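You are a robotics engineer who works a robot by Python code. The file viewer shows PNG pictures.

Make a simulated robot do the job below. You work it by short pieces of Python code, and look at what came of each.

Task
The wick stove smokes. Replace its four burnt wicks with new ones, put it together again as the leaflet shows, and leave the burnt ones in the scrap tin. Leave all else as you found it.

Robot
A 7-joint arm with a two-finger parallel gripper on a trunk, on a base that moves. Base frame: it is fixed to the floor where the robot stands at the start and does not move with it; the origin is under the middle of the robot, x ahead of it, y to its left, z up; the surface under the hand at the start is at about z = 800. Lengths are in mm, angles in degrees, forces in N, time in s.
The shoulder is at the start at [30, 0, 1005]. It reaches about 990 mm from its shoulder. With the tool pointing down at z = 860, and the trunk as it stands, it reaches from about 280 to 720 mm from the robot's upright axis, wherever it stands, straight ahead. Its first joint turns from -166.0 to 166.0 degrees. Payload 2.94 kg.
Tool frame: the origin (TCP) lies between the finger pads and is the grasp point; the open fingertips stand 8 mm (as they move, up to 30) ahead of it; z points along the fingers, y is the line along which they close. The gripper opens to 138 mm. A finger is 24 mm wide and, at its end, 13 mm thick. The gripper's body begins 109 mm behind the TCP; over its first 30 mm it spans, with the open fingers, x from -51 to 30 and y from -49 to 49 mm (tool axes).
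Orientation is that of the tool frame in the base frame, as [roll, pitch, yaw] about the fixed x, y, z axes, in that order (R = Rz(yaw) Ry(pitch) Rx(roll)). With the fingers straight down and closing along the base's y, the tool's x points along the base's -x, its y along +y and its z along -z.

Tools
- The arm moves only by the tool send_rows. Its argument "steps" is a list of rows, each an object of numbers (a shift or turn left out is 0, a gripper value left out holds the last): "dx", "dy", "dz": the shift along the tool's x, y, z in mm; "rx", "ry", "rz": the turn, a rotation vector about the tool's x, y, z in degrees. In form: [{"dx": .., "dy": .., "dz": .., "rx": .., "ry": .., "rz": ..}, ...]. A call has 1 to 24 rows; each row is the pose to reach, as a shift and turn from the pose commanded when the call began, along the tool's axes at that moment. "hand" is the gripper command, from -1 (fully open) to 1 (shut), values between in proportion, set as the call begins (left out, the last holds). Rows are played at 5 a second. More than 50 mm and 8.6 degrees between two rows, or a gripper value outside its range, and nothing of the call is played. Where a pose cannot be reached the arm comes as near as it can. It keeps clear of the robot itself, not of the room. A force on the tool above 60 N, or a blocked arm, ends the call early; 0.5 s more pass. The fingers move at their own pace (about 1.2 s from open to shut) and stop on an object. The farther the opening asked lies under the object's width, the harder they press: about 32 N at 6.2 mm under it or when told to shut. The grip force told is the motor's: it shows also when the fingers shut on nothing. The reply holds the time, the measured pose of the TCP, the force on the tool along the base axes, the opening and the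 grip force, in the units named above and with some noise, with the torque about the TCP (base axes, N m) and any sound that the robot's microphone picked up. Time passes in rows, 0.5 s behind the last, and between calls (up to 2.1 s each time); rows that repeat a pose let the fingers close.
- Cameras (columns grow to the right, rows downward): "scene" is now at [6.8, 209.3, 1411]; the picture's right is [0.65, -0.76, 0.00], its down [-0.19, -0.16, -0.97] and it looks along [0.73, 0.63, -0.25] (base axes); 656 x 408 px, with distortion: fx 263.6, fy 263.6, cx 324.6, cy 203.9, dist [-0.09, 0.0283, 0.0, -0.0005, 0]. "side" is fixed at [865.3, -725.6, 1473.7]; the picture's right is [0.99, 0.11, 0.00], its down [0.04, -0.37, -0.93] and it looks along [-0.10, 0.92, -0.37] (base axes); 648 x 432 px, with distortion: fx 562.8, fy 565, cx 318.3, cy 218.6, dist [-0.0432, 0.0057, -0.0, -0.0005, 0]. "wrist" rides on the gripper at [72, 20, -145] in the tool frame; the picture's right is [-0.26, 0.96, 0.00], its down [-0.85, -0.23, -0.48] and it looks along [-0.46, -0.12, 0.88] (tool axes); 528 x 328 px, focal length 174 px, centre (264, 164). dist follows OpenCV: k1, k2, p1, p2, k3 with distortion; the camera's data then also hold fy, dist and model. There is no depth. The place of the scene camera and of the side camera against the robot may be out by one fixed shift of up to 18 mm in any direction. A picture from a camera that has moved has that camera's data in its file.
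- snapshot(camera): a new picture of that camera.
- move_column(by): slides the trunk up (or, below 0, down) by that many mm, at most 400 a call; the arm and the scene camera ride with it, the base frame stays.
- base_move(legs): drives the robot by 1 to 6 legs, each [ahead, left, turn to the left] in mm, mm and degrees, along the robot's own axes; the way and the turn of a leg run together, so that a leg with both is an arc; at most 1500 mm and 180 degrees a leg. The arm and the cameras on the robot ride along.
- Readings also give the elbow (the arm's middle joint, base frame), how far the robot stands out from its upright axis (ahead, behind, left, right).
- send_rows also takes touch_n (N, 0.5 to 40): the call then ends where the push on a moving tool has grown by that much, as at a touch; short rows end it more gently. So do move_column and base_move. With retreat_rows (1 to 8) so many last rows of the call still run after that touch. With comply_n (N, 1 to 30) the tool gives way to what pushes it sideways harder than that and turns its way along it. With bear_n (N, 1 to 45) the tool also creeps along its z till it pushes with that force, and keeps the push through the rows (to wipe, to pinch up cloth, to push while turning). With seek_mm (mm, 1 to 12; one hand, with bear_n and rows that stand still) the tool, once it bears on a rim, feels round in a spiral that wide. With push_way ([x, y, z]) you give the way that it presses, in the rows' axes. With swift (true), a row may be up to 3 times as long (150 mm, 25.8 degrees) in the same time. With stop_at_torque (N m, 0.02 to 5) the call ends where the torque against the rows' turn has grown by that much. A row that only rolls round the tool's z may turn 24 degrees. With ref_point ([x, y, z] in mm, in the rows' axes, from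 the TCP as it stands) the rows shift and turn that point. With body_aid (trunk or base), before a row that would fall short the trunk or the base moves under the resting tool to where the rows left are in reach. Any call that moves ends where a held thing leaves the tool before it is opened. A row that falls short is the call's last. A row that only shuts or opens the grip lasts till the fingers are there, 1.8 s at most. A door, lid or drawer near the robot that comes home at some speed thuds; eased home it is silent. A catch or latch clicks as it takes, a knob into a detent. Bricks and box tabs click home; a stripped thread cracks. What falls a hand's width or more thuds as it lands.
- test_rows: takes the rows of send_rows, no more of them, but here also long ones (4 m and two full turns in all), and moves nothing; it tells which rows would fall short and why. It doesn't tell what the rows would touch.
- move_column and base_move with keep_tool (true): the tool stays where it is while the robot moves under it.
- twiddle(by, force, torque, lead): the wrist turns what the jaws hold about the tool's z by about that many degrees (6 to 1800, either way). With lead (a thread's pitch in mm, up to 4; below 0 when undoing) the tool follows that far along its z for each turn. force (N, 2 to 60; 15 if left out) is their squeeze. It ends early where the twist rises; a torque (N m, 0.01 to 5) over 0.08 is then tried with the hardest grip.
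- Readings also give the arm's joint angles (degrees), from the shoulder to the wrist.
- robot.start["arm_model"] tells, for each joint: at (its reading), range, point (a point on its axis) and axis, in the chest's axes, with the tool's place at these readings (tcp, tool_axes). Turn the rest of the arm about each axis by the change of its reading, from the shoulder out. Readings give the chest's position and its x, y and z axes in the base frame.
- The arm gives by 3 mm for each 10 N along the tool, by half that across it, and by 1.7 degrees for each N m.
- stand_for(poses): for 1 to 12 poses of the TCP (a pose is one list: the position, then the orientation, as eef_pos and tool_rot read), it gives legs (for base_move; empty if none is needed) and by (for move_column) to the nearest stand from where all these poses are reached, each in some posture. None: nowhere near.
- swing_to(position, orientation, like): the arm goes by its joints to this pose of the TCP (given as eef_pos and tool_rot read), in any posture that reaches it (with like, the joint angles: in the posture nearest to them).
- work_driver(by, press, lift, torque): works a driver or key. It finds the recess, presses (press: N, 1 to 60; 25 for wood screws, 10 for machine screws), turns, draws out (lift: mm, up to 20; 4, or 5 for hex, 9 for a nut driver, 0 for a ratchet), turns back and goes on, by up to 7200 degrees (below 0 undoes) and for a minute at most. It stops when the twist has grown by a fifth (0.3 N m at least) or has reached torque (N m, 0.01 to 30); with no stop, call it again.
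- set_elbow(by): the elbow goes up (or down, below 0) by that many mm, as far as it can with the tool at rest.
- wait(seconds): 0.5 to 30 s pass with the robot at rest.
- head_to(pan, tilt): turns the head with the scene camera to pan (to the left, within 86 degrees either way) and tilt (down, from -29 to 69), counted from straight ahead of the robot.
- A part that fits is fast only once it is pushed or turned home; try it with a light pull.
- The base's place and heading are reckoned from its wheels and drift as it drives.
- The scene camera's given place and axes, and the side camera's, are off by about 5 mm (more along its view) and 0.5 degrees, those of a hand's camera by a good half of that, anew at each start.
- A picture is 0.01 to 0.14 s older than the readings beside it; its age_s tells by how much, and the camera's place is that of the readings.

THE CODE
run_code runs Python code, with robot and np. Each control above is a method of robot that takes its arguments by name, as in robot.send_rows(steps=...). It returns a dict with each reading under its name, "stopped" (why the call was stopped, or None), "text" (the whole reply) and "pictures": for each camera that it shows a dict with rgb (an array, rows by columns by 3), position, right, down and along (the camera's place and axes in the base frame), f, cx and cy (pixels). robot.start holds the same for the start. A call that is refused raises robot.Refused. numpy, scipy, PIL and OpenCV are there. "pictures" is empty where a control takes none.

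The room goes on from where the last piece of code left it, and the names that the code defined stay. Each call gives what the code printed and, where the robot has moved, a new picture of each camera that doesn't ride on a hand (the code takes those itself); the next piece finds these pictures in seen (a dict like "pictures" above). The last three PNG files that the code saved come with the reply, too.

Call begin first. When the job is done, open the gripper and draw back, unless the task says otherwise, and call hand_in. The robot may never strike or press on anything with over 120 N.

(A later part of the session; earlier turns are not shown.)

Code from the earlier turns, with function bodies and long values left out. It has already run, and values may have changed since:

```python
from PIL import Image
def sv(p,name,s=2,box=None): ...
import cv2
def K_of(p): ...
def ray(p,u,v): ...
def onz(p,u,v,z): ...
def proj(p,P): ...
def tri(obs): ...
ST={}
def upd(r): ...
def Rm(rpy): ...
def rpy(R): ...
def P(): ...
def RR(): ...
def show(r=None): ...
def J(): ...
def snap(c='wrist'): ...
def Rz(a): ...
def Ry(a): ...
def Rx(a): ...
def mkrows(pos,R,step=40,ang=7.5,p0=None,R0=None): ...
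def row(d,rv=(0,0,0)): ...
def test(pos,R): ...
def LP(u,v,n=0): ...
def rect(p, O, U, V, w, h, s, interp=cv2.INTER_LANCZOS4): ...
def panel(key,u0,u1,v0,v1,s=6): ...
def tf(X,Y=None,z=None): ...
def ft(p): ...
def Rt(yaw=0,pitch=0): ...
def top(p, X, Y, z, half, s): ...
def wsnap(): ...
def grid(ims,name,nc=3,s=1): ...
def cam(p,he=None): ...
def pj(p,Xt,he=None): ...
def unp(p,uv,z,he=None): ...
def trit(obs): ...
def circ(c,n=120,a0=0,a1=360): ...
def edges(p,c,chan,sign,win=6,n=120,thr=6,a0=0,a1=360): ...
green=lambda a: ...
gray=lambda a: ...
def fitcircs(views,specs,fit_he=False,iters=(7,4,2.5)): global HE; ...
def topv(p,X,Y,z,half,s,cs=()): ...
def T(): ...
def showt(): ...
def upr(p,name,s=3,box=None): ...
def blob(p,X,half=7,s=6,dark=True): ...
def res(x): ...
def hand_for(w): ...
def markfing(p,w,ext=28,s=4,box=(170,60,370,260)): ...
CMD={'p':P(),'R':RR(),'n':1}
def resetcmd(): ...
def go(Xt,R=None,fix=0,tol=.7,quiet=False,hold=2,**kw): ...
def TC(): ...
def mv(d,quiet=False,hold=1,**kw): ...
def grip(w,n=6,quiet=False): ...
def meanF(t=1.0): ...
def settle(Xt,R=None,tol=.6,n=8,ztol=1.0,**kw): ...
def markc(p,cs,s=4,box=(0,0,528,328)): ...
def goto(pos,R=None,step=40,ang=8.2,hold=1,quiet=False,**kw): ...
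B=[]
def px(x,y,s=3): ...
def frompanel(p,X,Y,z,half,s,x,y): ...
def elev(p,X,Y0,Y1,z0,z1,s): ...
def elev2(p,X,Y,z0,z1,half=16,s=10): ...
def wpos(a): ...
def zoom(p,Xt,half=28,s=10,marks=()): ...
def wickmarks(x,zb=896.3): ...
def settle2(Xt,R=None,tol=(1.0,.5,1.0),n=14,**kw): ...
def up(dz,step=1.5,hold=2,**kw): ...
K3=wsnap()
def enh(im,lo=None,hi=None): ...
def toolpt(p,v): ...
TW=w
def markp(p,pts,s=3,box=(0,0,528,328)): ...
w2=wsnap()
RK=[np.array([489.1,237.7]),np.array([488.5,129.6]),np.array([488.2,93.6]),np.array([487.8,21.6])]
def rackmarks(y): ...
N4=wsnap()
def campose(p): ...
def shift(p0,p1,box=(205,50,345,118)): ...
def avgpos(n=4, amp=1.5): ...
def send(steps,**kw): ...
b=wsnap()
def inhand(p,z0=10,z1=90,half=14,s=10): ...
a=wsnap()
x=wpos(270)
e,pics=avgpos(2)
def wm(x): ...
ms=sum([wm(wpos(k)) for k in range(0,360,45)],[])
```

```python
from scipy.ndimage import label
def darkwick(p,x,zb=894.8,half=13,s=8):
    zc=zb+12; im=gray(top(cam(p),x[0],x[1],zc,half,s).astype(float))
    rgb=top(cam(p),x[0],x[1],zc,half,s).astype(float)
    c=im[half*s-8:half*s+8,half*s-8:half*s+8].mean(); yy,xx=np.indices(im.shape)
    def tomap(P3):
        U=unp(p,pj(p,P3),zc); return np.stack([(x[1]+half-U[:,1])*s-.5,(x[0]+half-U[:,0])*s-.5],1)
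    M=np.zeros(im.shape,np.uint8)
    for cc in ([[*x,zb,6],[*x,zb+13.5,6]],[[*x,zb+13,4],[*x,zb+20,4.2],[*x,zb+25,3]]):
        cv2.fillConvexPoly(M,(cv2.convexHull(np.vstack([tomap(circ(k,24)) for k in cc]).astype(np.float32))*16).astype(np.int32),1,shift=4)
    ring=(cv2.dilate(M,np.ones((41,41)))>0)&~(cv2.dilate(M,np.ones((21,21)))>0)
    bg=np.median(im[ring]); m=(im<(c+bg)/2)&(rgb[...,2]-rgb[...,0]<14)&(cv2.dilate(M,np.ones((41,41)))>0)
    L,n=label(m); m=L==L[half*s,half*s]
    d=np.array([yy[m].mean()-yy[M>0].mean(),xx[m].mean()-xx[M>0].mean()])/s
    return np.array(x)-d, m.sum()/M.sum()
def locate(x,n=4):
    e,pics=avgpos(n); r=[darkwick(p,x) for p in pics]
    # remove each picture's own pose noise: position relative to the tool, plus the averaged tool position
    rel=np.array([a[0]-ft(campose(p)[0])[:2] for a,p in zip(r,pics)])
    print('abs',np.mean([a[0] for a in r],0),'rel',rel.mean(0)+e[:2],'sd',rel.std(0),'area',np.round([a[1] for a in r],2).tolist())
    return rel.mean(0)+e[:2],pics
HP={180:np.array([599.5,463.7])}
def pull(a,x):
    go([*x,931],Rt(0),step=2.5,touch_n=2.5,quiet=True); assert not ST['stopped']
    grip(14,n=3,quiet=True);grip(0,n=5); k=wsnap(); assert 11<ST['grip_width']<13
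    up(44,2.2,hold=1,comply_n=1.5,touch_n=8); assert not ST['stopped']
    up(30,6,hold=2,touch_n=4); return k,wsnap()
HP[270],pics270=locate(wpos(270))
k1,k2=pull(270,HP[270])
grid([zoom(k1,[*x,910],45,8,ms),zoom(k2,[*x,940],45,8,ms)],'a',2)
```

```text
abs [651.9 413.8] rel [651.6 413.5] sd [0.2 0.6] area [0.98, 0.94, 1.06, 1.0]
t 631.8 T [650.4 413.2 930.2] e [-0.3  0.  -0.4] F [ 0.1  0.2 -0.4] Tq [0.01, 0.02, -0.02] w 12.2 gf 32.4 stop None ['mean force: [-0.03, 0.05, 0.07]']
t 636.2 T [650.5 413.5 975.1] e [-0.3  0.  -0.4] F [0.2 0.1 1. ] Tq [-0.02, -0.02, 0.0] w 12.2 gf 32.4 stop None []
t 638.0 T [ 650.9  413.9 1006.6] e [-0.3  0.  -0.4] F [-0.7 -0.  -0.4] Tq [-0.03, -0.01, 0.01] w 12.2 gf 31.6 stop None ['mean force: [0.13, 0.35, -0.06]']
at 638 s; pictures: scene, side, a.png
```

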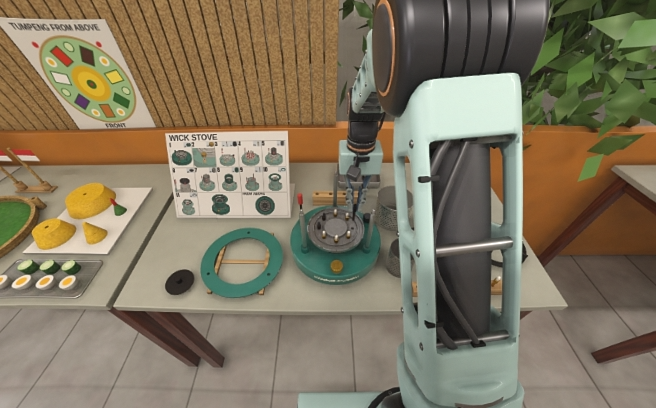

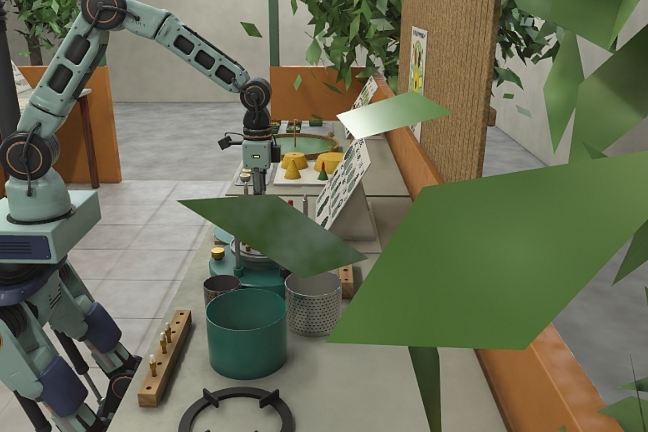

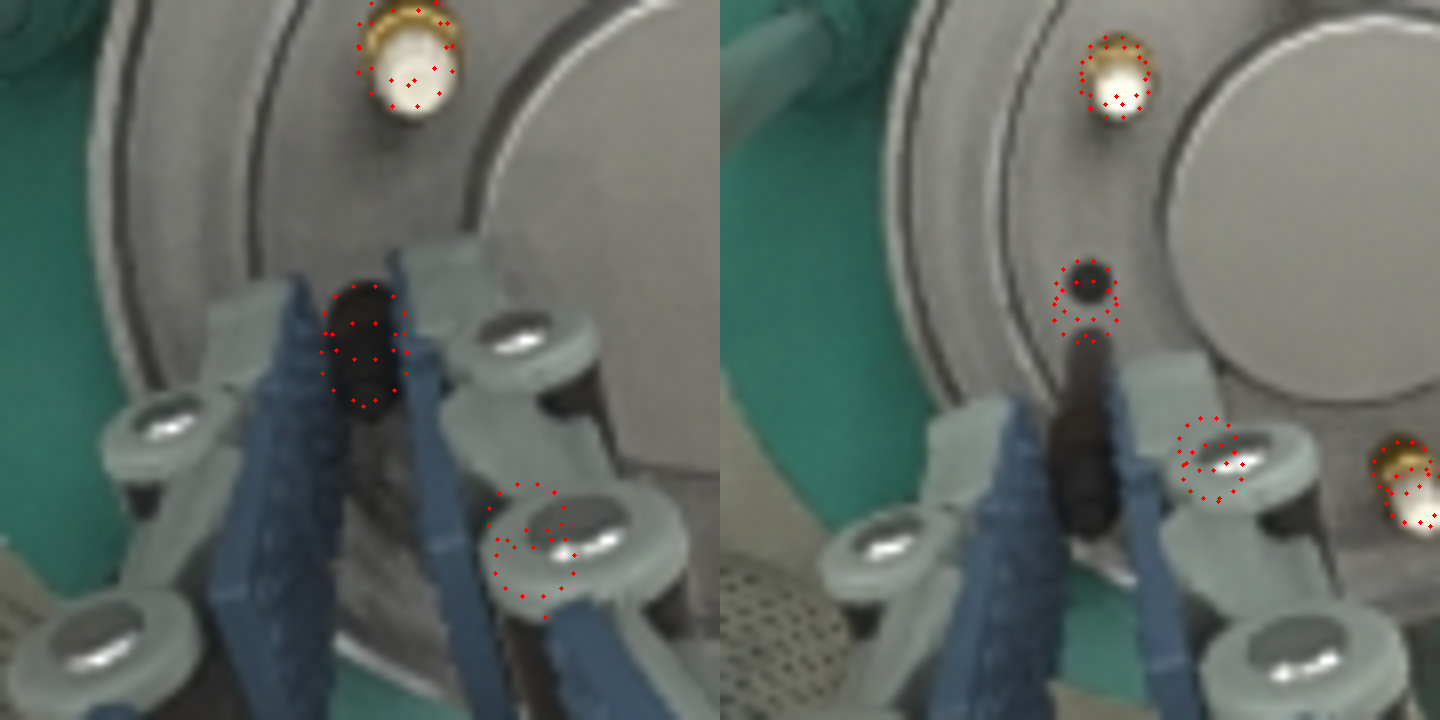

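```python
def totin(Y):
    t=TC(); go([t[0],t[1],1125],Rt(0),step=20,quiet=True,hold=0)
    go([760,380,1130],Rt(0,15),step=30,quiet=True,hold=0)
    go([930,380,1040],Rt(0,40),step=30,quiet=True,hold=0)
    go([980,Y,925],Rt(0,40),step=15,quiet=True); assert ST['grip_width']>11
    go([985,Y,863],Rt(0,40),step=4,touch_n=2.5);J()
    grip(22,n=5,quiet=True)
    go([975,378,930],Rt(0,40),step=12,quiet=True); w=wsnap()
    go([930,375,1040],Rt(0,40),step=30,quiet=True,hold=0)
    go([760,340,1130],Rt(0,15),step=30,quiet=True,hold=0)
    return w
def hoverrack(y):
    go([520,y[1]+(60 if y[1]<150 else 0),1130],Rt(0),step=40,quiet=True,hold=0)
    go([*y,960],Rt(0),step=25,quiet=True,hold=0)
    go([*y,925],Rt(0),step=12,quiet=True,hold=0)
    go([*y,909],Rt(0),step=4,touch_n=3,quiet=True)
    e,pics=avgpos(2); print(e); return pics
w=totin(392)
y=RK[1]; pics=hoverrack(y)
sv(w,'w',3,(130,0,430,200))
grid([zoom(p,[*y,855],35,10,rackmarks(y)) for p in pics],'a',2)
```

```text
t 649.0 T [984.8 393.4 864. ] e [ -0.  -40.1  -0.2] F [0.6 0.1 0.8] Tq [-0.02, -0.04, 0.02] w 12.2 gf 32.3 stop stopped in row 17: the force on the tool changed by as much as was asked; the commanded pose now lies on the row's line, as far along as the tool got ["stopped in row 17: the force on the tool changed by as much as was asked; the commanded pose now lies on the row's line, as far along as the tool got"]
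J [-4.3, 72.1, -6.2, 51.6, 10.6, 16.7, -4.6] elbow [451.7, 448.7, 1236.5] base [75.7, 384.7, 6.2] trunk [-377.0, 77.0]
[489.2 128.9 909.3]
at 664 s; pictures: scene, side, w.png, a.png
```

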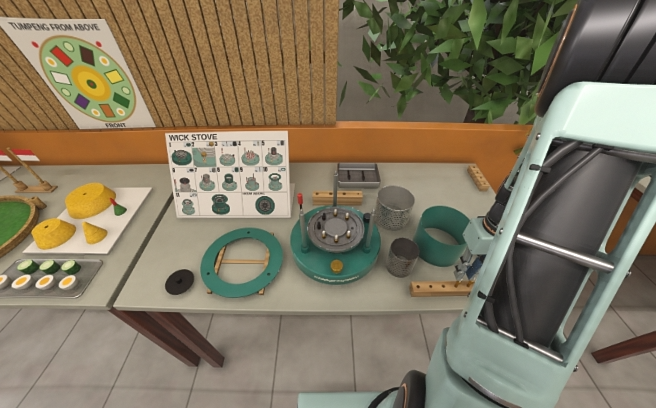

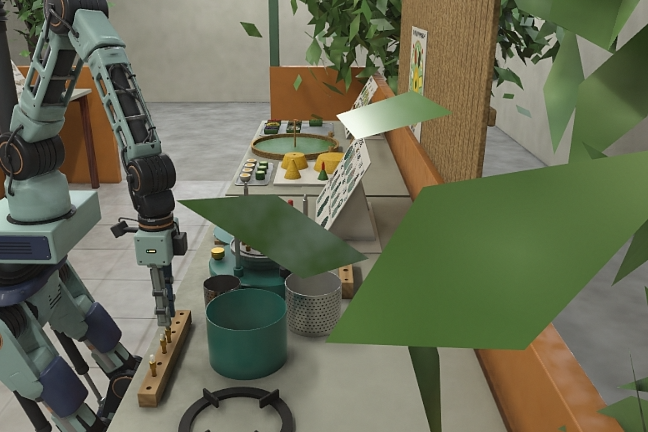

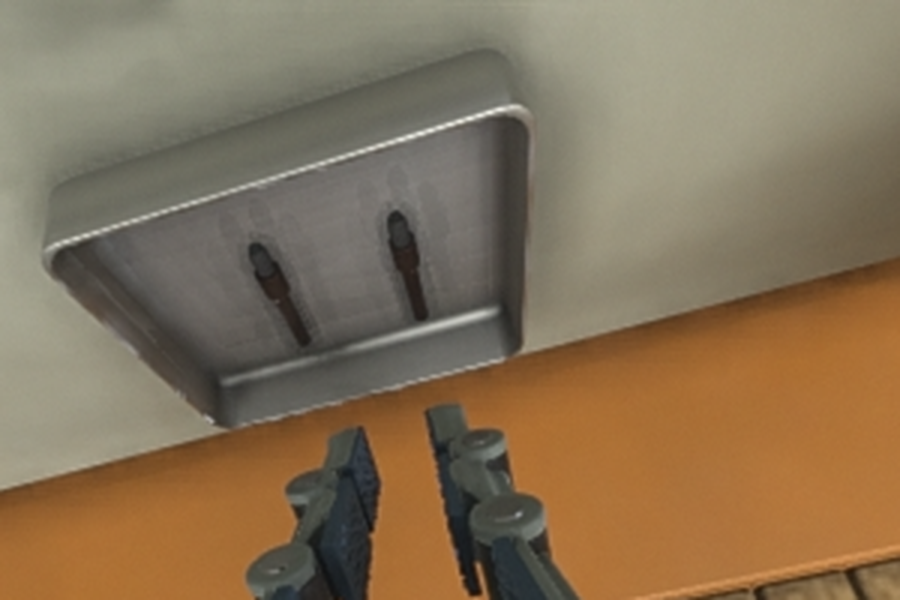

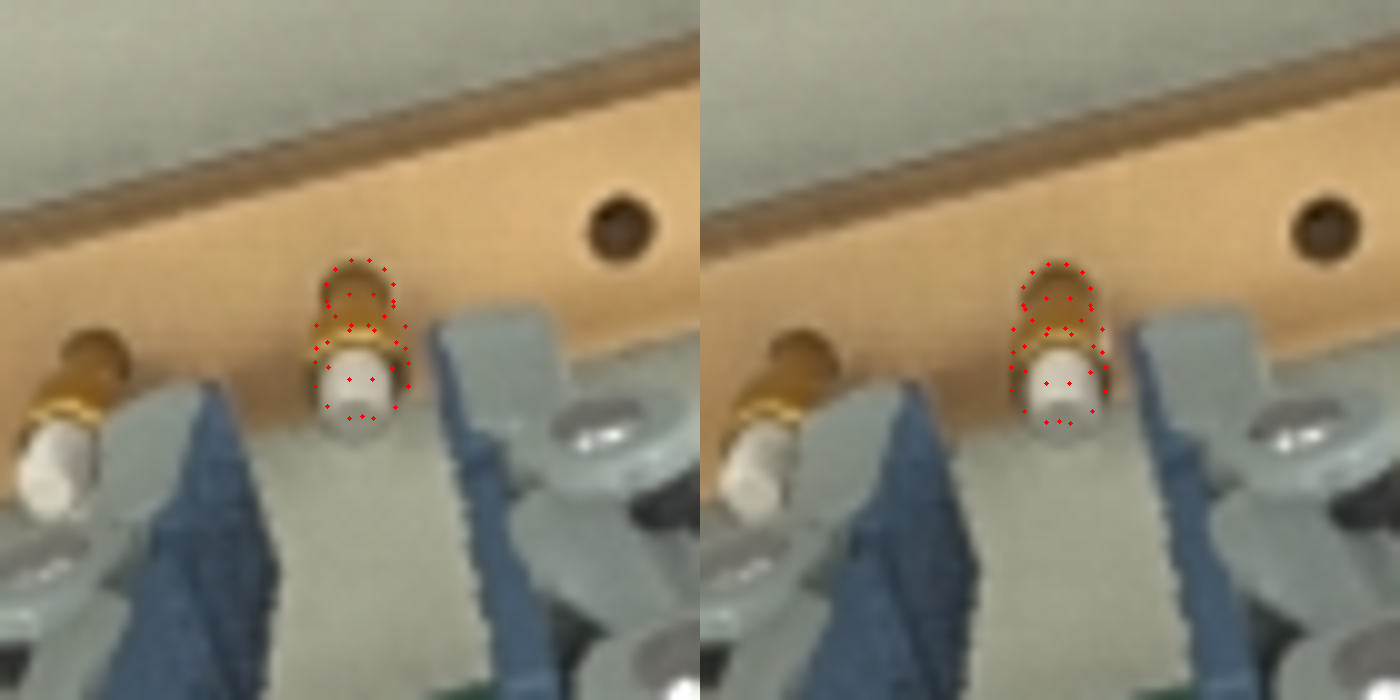

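```python
def takenew(y):
    go([*y,881.5],Rt(0),step=2.5,touch_n=2.5,quiet=True); assert not ST['stopped']
    grip(14,n=3,quiet=True);grip(0,n=5); assert 11<ST['grip_width']<13
    up(32,2.5,hold=1,comply_n=1.5,touch_n=6); assert not ST['stopped']
    up(40,8,hold=2)
    t=TC(); go([490,t[1]+30,1120],Rt(0),step=30,quiet=True,hold=0)
def overhole(x):
    go([*x,1120],Rt(0),step=30,quiet=True,hold=0)
    go([*x,1005],Rt(0),step=15,quiet=True,hold=1)
    go([*x,978],Rt(0),step=4,touch_n=2.5,quiet=True)
    e,pics=avgpos(2); print(e)
    go([*x,970],Rt(0),step=2,touch_n=2.5,quiet=True)
    e,pics2=avgpos(2); print(e); return pics+pics2
takenew(np.array([488.7,129.1]))
x=HP[270]; pics=overhole(x)
grid([zoom(p,[*x,905],25,14,[[*x,894.6,4.5]]) for p in pics[1::2]],'a',2)
sv(np.hstack([inhand(p,-10,90) for p in (N4,pics[1],pics[3])]),'b',1)
```

```text
t 669.8 T [488.3 129.4 882.9] e [-0.1 -0.3  0. ] F [0.6 0.7 0.1] Tq [0.01, -0.02, 0.01] w 12.0 gf 31.6 stop None ['mean force: [0.02, 0.12, 0.13]']
t 672.9 T [488.2 129.8 914. ] e [-0.1 -0.3  0. ] F [ 0.3  0.1 -0.7] Tq [0.02, -0.01, 0.03] w 12.0 gf 31.4 stop None []
t 674.4 T [487.5 129.  955. ] e [-0.1 -0.3  0.1] F [-0.3 -0.6  0.8] Tq [-0.01, 0.01, -0.03] w 12.0 gf 32.1 stop None ['mean force: [-0.2, -0.23, 0.34]']
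[651.6 413.1 978.1]
[650.5 413.8 969.4]
at 688 s; pictures: scene, side, a.png, b.png
```

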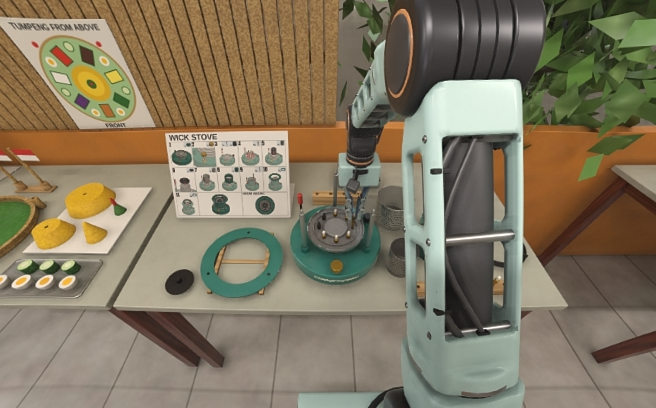

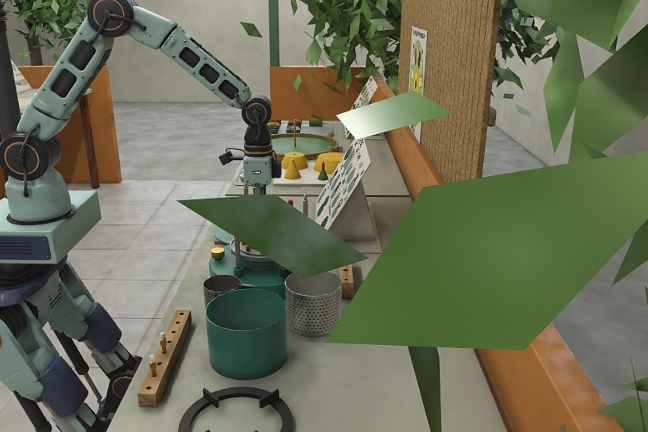

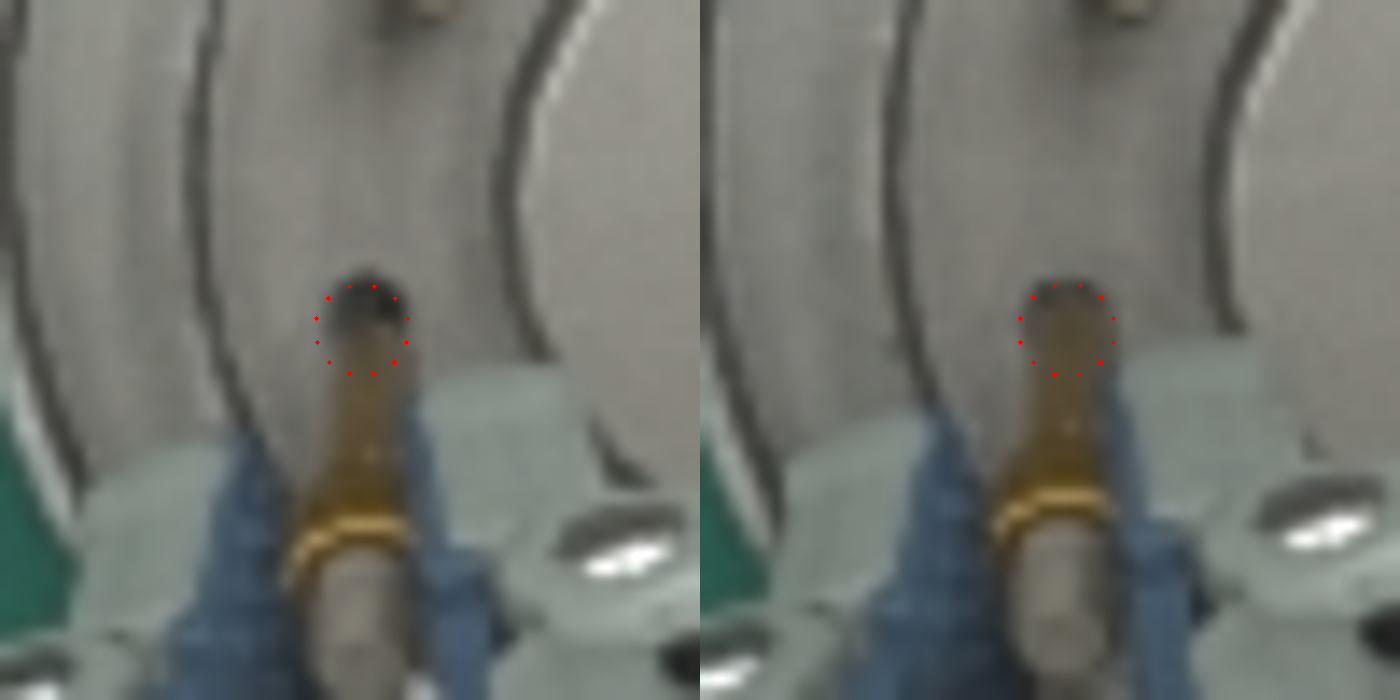

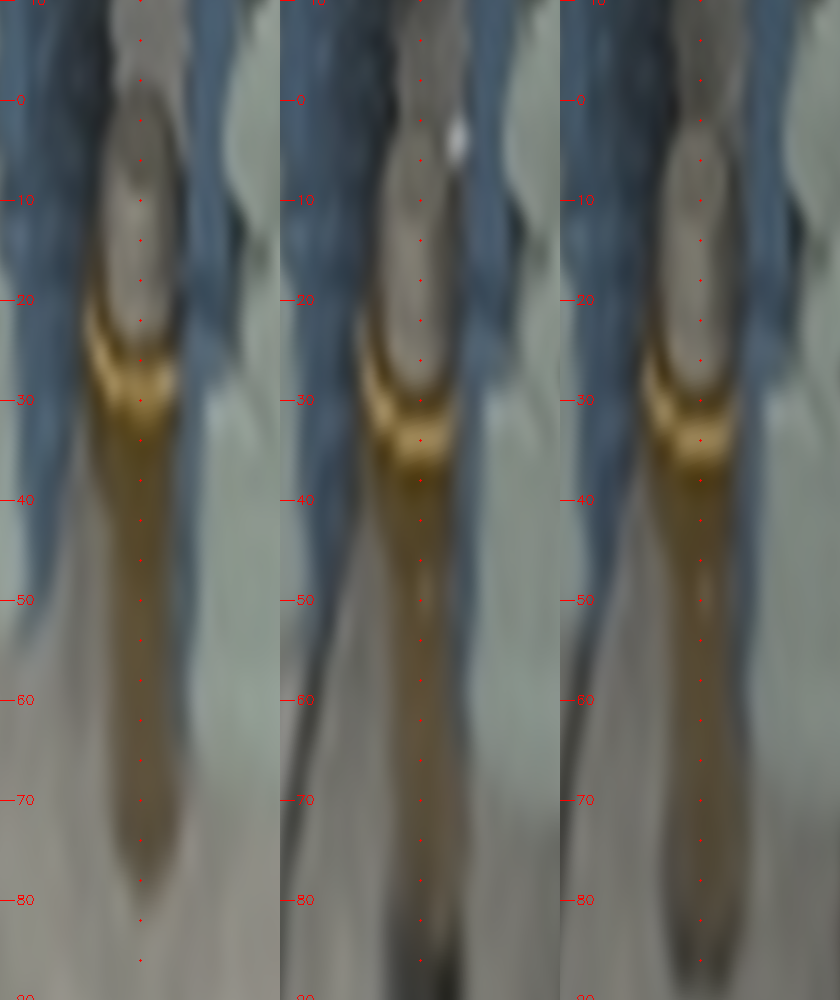

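```python
def insert(xt):
    go([*xt,969],Rt(0),step=1,touch_n=2.5,quiet=True,hold=1)
    up(-12,.8,hold=1,comply_n=1,touch_n=3)
    if ST['stopped']: return False
    up(-20,1.5,hold=1,comply_n=1,touch_n=4)
    if ST['stopped']: return False
    up(-12,.7,hold=1,comply_n=1,touch_n=3); print(meanF(.6)); return True
ok=insert([652.0,413.5]); a=wsnap()
sv(zoom(a,[*x,910],45,9,ms),'a',1)
```

```text
t 690.5 T [652.7 412.4 968.5] e [ 0.2  0.  -0.2] F [ 0.1 -0.6 -0.2] Tq [0.01, 0.01, -0.01] w 12.0 gf 31.7 stop stopped in row 3: the force on the tool changed by as much as was asked; the commanded pose now lies on the row's line, as far along as the tool got ["stopped in row 3: the force on the tool changed by as much as was asked; the commanded pose now lies on the row's line, as far along as the tool got"]
at 690 s; pictures: scene, side, a.png
```

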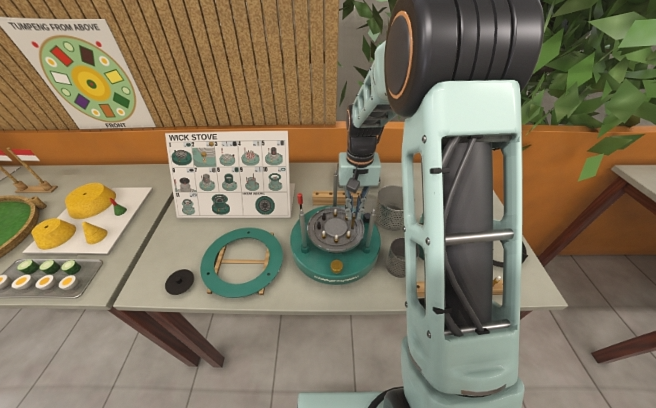

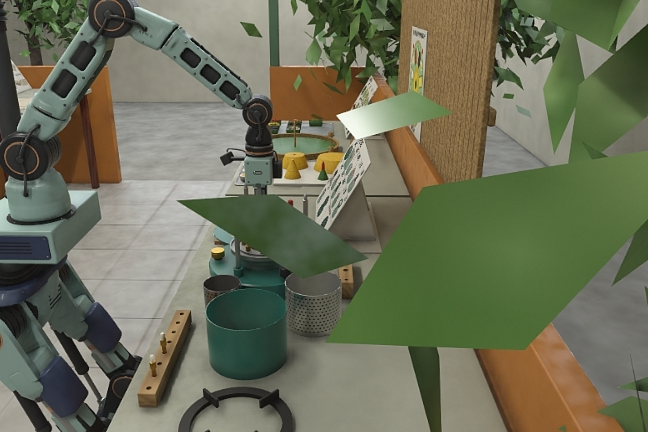

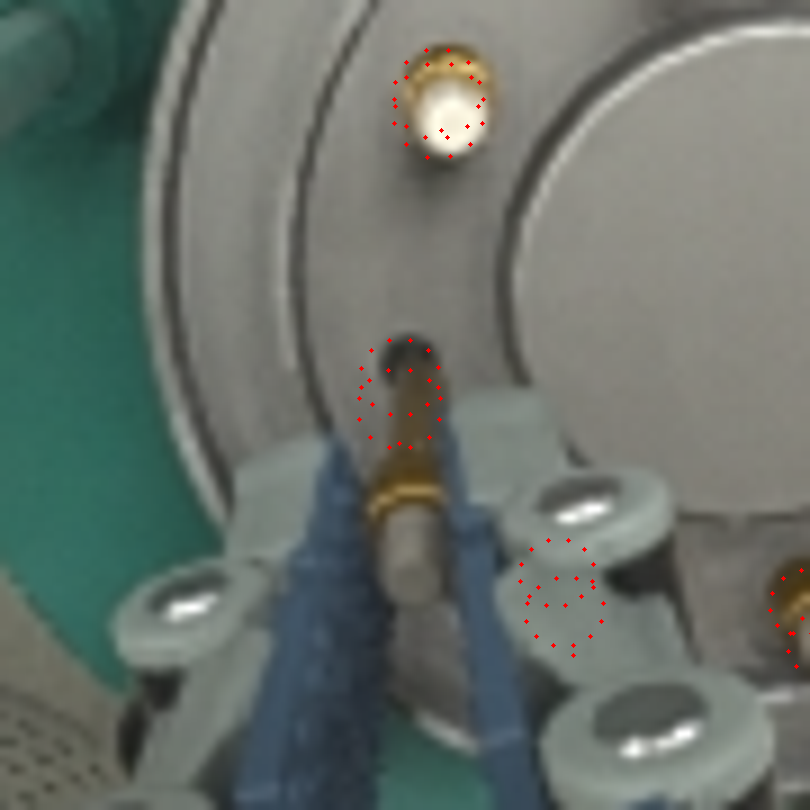

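```python
up(2,1,hold=2); b=wsnap()
def crop(p,box=(240,110,290,170),s=9): return np.array(Image.fromarray(p['rgb']).crop(box).resize(((box[2]-box[0])*s,(box[3]-box[1])*s),Image.BICUBIC))
grid([crop(p,(245,115,285,170),10) for p in (pics[1],pics[3],a,b)],'a',4)
for p in (pics[1],pics[2],pics[3],a,b): print(ft(p['tp']),ft(campose(p)[0]))
```

```text
t 691.4 T [652.4 414.6 971. ] e [ 0.2  0.  -0.2] F [-0.1  0.2  0.2] Tq [-0.0, -0.04, 0.03] w 12.0 gf 31.7 stop None ['mean force: [-0.09, -0.32, 0.32]']
[651.1 413.4 977. ] [651.4 413.4 977.9]
[650.  413.4 969.8] [651.  413.8 969.7]
[650.2 412.4 969.7] [651.3 413.6 969.5]
[652.7 412.4 968.5] [652.9 413.7 967.9]
[652.4 414.6 971. ] [652.  413.4 971.5]
at 691 s; pictures: scene, side, a.png
```

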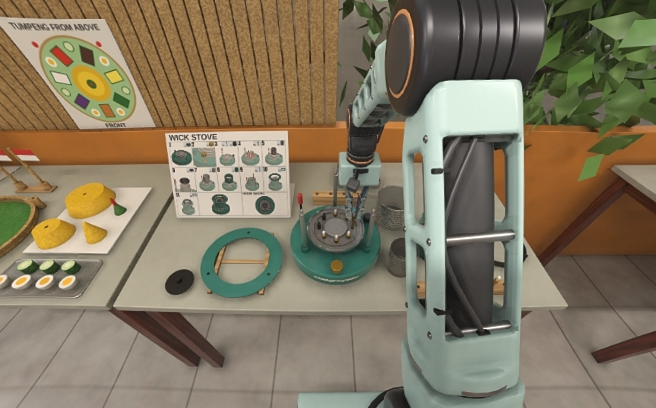

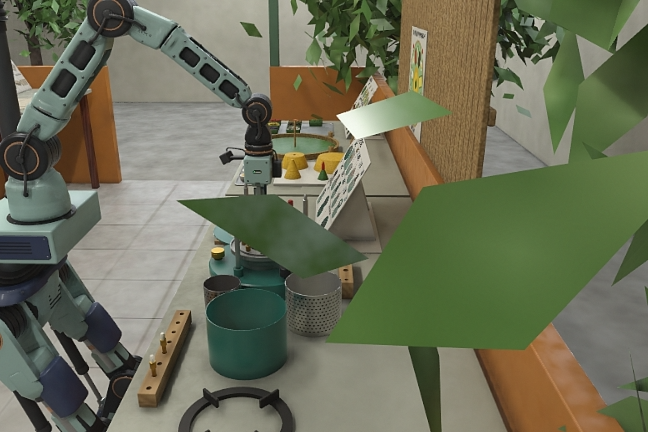

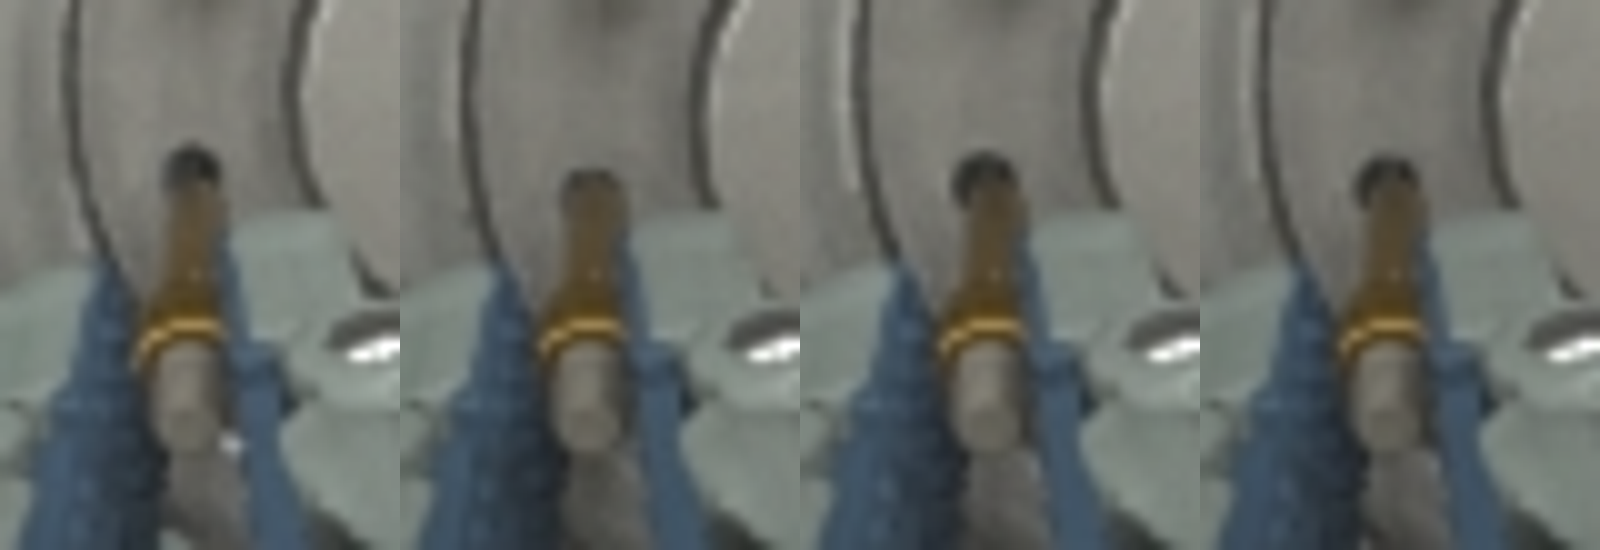

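```python
def rel(d,hold=2,**kw):
    dd=CMD['R'].T@tf(np.array(d,float)); return send([row(dd)]*(1+hold),**kw)
rel([-1.5,-.4,-1]); c=wsnap()
def insert():
    up(-10,.8,hold=1,comply_n=1,touch_n=3)
    if ST['stopped']: return False
    up(-20,1.5,hold=1,comply_n=1,touch_n=4)
    if ST['stopped']: return False
    up(-14,.7,hold=1,comply_n=1,touch_n=3); print(meanF(.6)); return True
ok=insert(); a=wsnap()
grid([crop(p,(245,115,285,170),10) for p in (pics[3],c,a)],'a',3)
```

```text
t 695.1 T [651.3 412.9 960. ] e [ 0.2  0.  -0.2] F [-0.3  0.5 -0.1] Tq [-0.02, -0.01, 0.0] w 12.0 gf 32.5 stop None []
t 698.3 T [649.9 413.7 939.9] e [ 0.2  0.  -0.2] F [ 0.1 -0.7  0.1] Tq [0.01, -0.0, 0.0] w 12.0 gf 32.3 stop None []
t 702.0 T [650.4 412.4 930.1] e [ 0.2  0.  -0.2] F [-0.7 -0.4  0.6] Tq [-0.03, 0.04, 0.04] w 12.0 gf 32.1 stop stopped in row 16: the force on the tool changed by as much as was asked; the commanded pose now lies on the row's line, as far along as the tool got ["stopped in row 16: the force on the tool changed by as much as was asked; the commanded pose now lies on the row's line, as far along as the tool got"]
[ 0.5 -0.1  0.5]
at 703 s; pictures: scene, side, a.png
```

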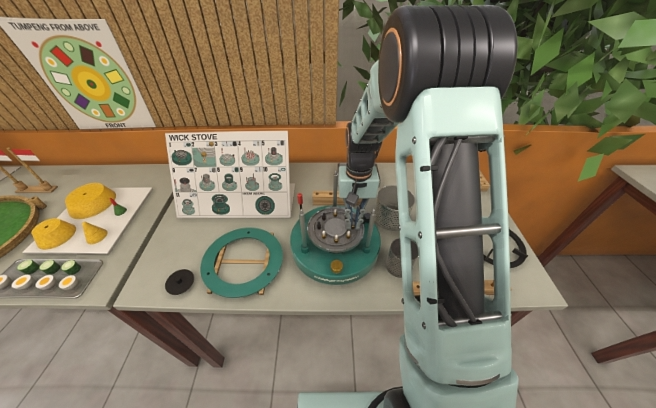

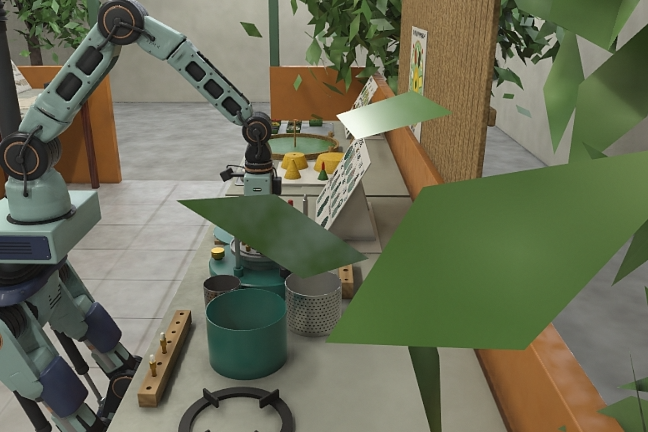

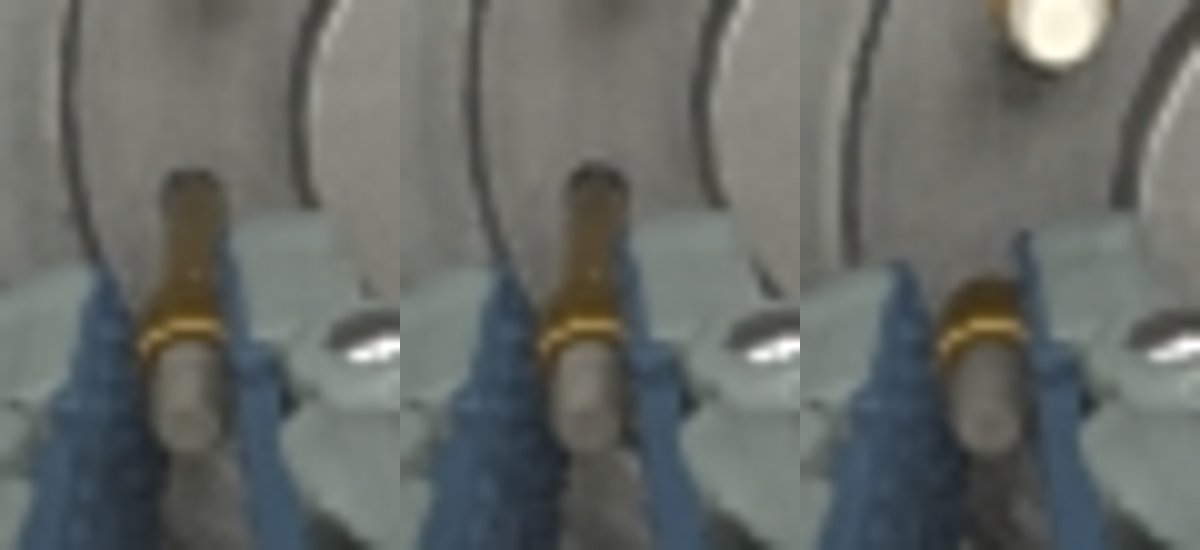

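```python
def release_and_hover(a2):
    grip(22,n=4)
    up(36,4,hold=2,touch_n=3); a=wsnap()
    x=wpos(a2)
    go([*x,968],Rt(0),step=12,quiet=True,hold=0)
    go([*x,958],Rt(0),step=4,touch_n=3,quiet=True)
    HP[a2],pics=locate(x); return a,pics
a,pics=release_and_hover(90); x=HP[90]
grid([zoom(a,[*wpos(270),910],45,8,ms),zoom(pics[-1],[*x,910],45,8,wm(x))],'a',2)
```

```text
t 703.7 T [650.4 411.9 930.1] e [ 0.2  0.  -0.2] F [-0.5 -1.   2. ] Tq [-0.0, -0.01, 0.01] w 21.2 gf 0.0 stop None ['mean force: [0.13, -0.82, 0.95]']
t 706.1 T [650.4 413.5 965.8] e [ 0.2  0.  -0.2] F [-0.2  0.9  0.2] Tq [-0.03, 0.03, 0.01] w 21.1 gf 0.1 stop None ['mean force: [0.21, -0.44, 0.0]']
abs [652.2 513.2] rel [652.4 513.4] sd [0.5 0.1] area [0.98, 1.02, 1.0, 1.01]
at 714 s; pictures: scene, side, a.png
```

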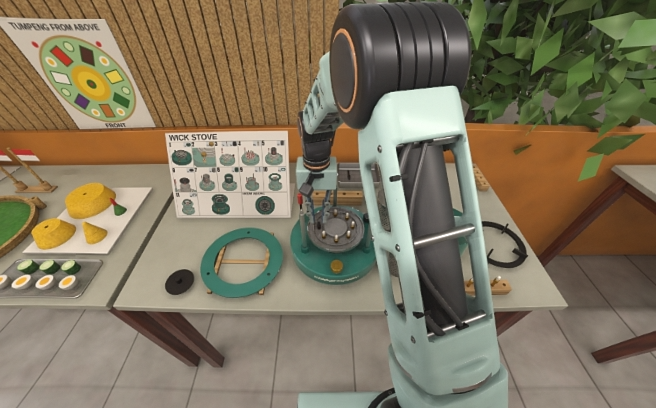

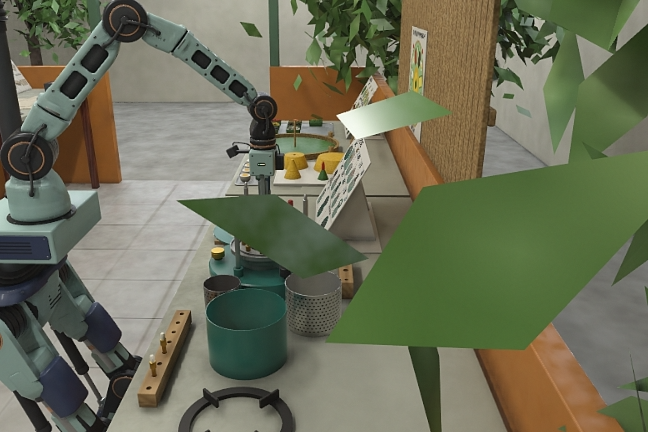

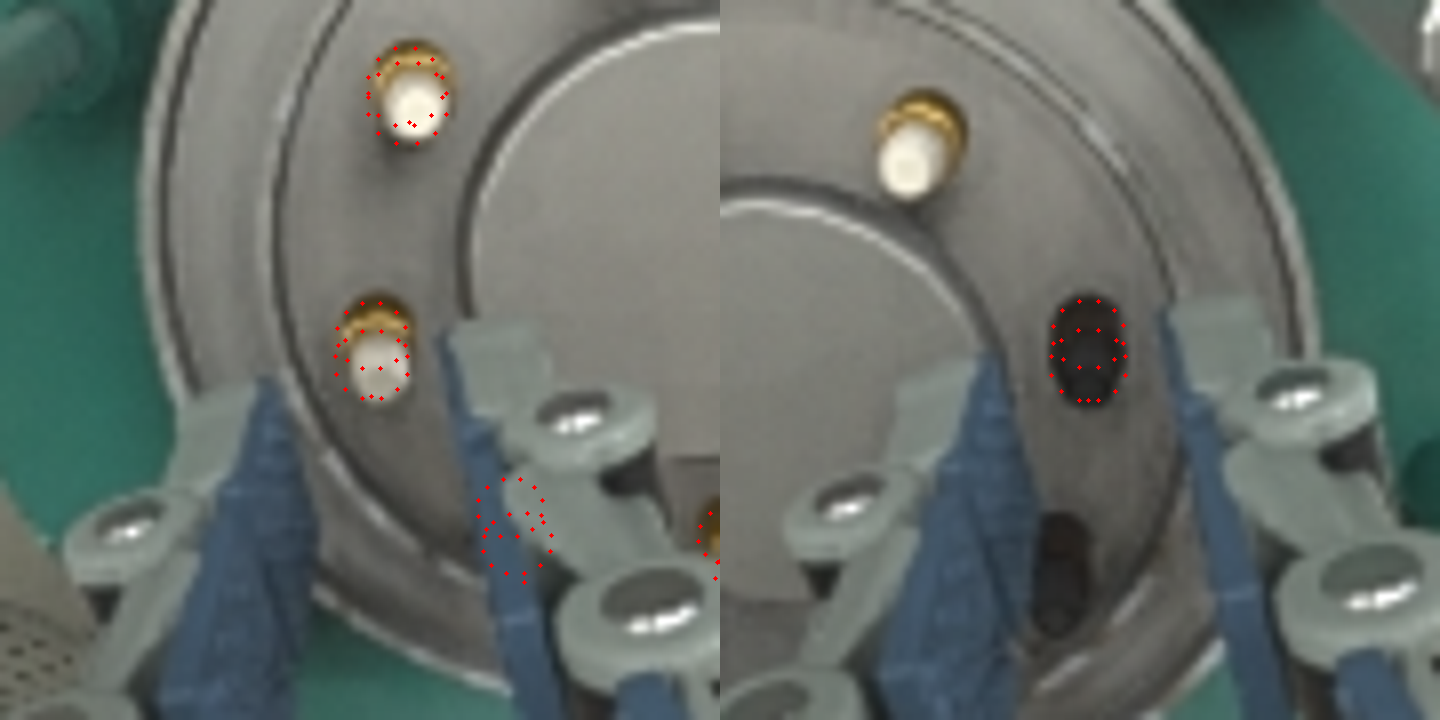

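```python
k1,k2=pull(90,np.array([651.5,513.4])); KK90=(k1,k2)
grid([zoom(k1,[*x,910],45,8),zoom(k2,[*x,940],45,8,[[*x,894.6,4.5]])],'b',2)
def totin(Y):
    t=TC(); go([t[0],t[1],1125],Rt(0),step=20,quiet=True,hold=0)
    go([760,380,1130],Rt(0,15),step=30,quiet=True,hold=0)
    go([930,380,1040],Rt(0,40),step=30,quiet=True,hold=0)
    go([980,Y,925],Rt(0,40),step=15,quiet=True); assert ST['grip_width']>11
    go([985,Y,868],Rt(0,40),step=4,touch_n=2.5);J()
    grip(22,n=5,quiet=True)
    go([975,378,930],Rt(0,40),step=12,quiet=True); w=wsnap()
    go([930,375,1040],Rt(0,40),step=30,quiet=True,hold=0)
    go([760,340,1130],Rt(0,15),step=30,quiet=True,hold=0)
    return w
print(unp(w,[[130+305/3,345/3],[130+258/3,250/3],[130+421/3,318/3],[130+398/3,215/3]],806))
```

```text
t 718.9 T [651.6 513.7 929.9] e [-0.4  0.1  0. ] F [-1.5  1.4  0.6] Tq [0.03, 0.02, 0.02] w 11.9 gf 32.3 stop None ['mean force: [-0.32, 1.41, -0.09]']
t 723.3 T [651.5 513.3 975.5] e [-0.4  0.   0. ] F [ 0.4  0.1 -0.5] Tq [-0.0, -0.02, 0.0] w 11.9 gf 31.4 stop None []
t 725.1 T [ 651.8  512.9 1005.3] e [-0.4  0.1  0. ] F [-0.5  0.3  0.7] Tq [-0.0, -0.01, 0.0] w 11.9 gf 31.5 stop None ['mean force: [0.21, 0.24, 0.12]']
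[[1045.9  331.5  806. ]
 [ 981.5  335.2  806. ]
 [1049.9  395.   806. ]
 [ 985.   395.7  806. ]]
at 725 s; pictures: scene, side, b.png
```

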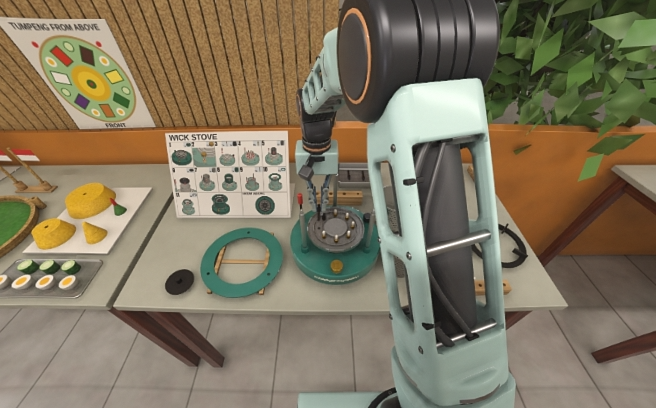

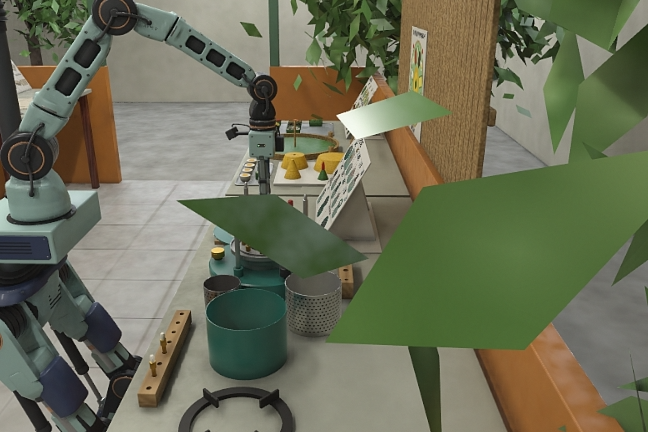

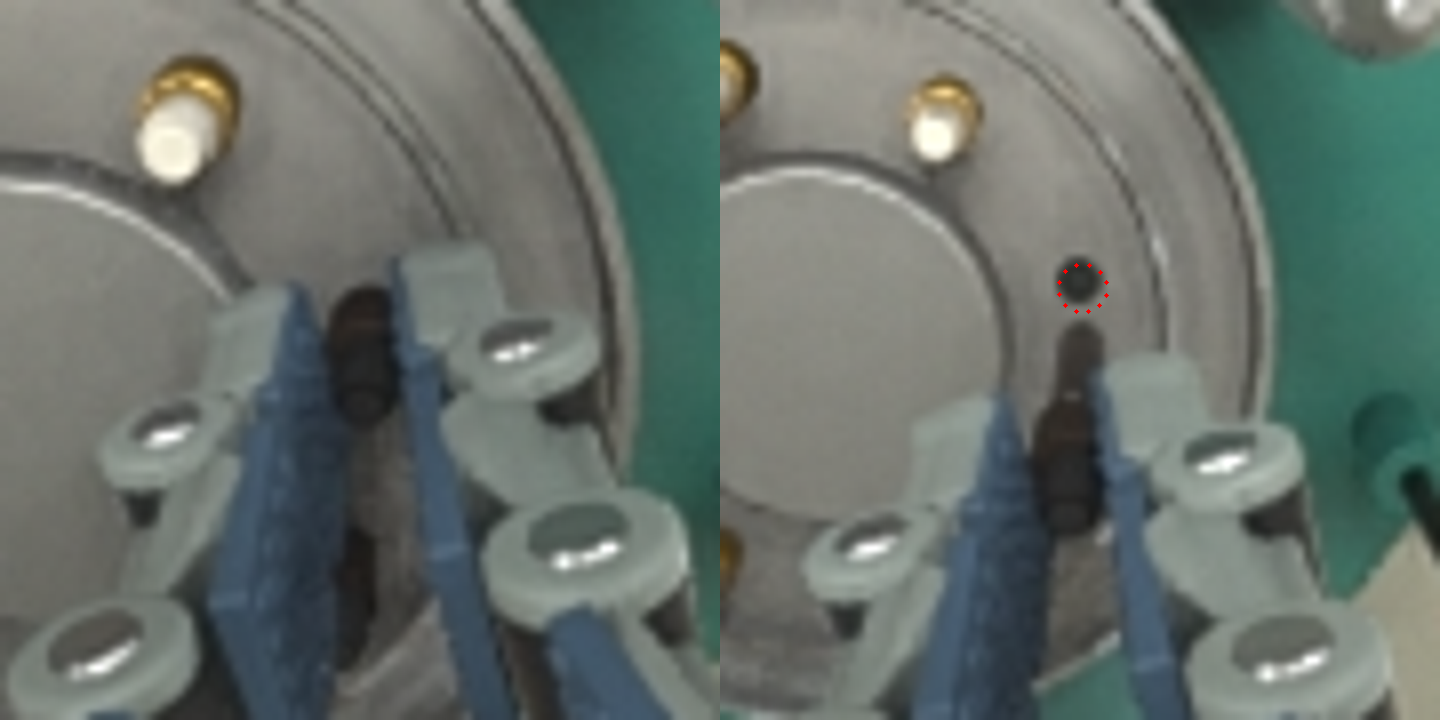

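```python
ims=[topv(p,1000,390,830,130,1.9) for p in (B[1],TW,w2,w)]
for im in ims:
    for (X,Y) in [(941,324),(941,493),(1067,324),(1067,493)]: cv2.drawMarker(im,(int((390+130-Y)*1.9),int((1130-X)*1.9)),(255,0,0),0,9)
grid(ims,'a',2,1.5)
```

```text
at 725 s; pictures: a.png
```

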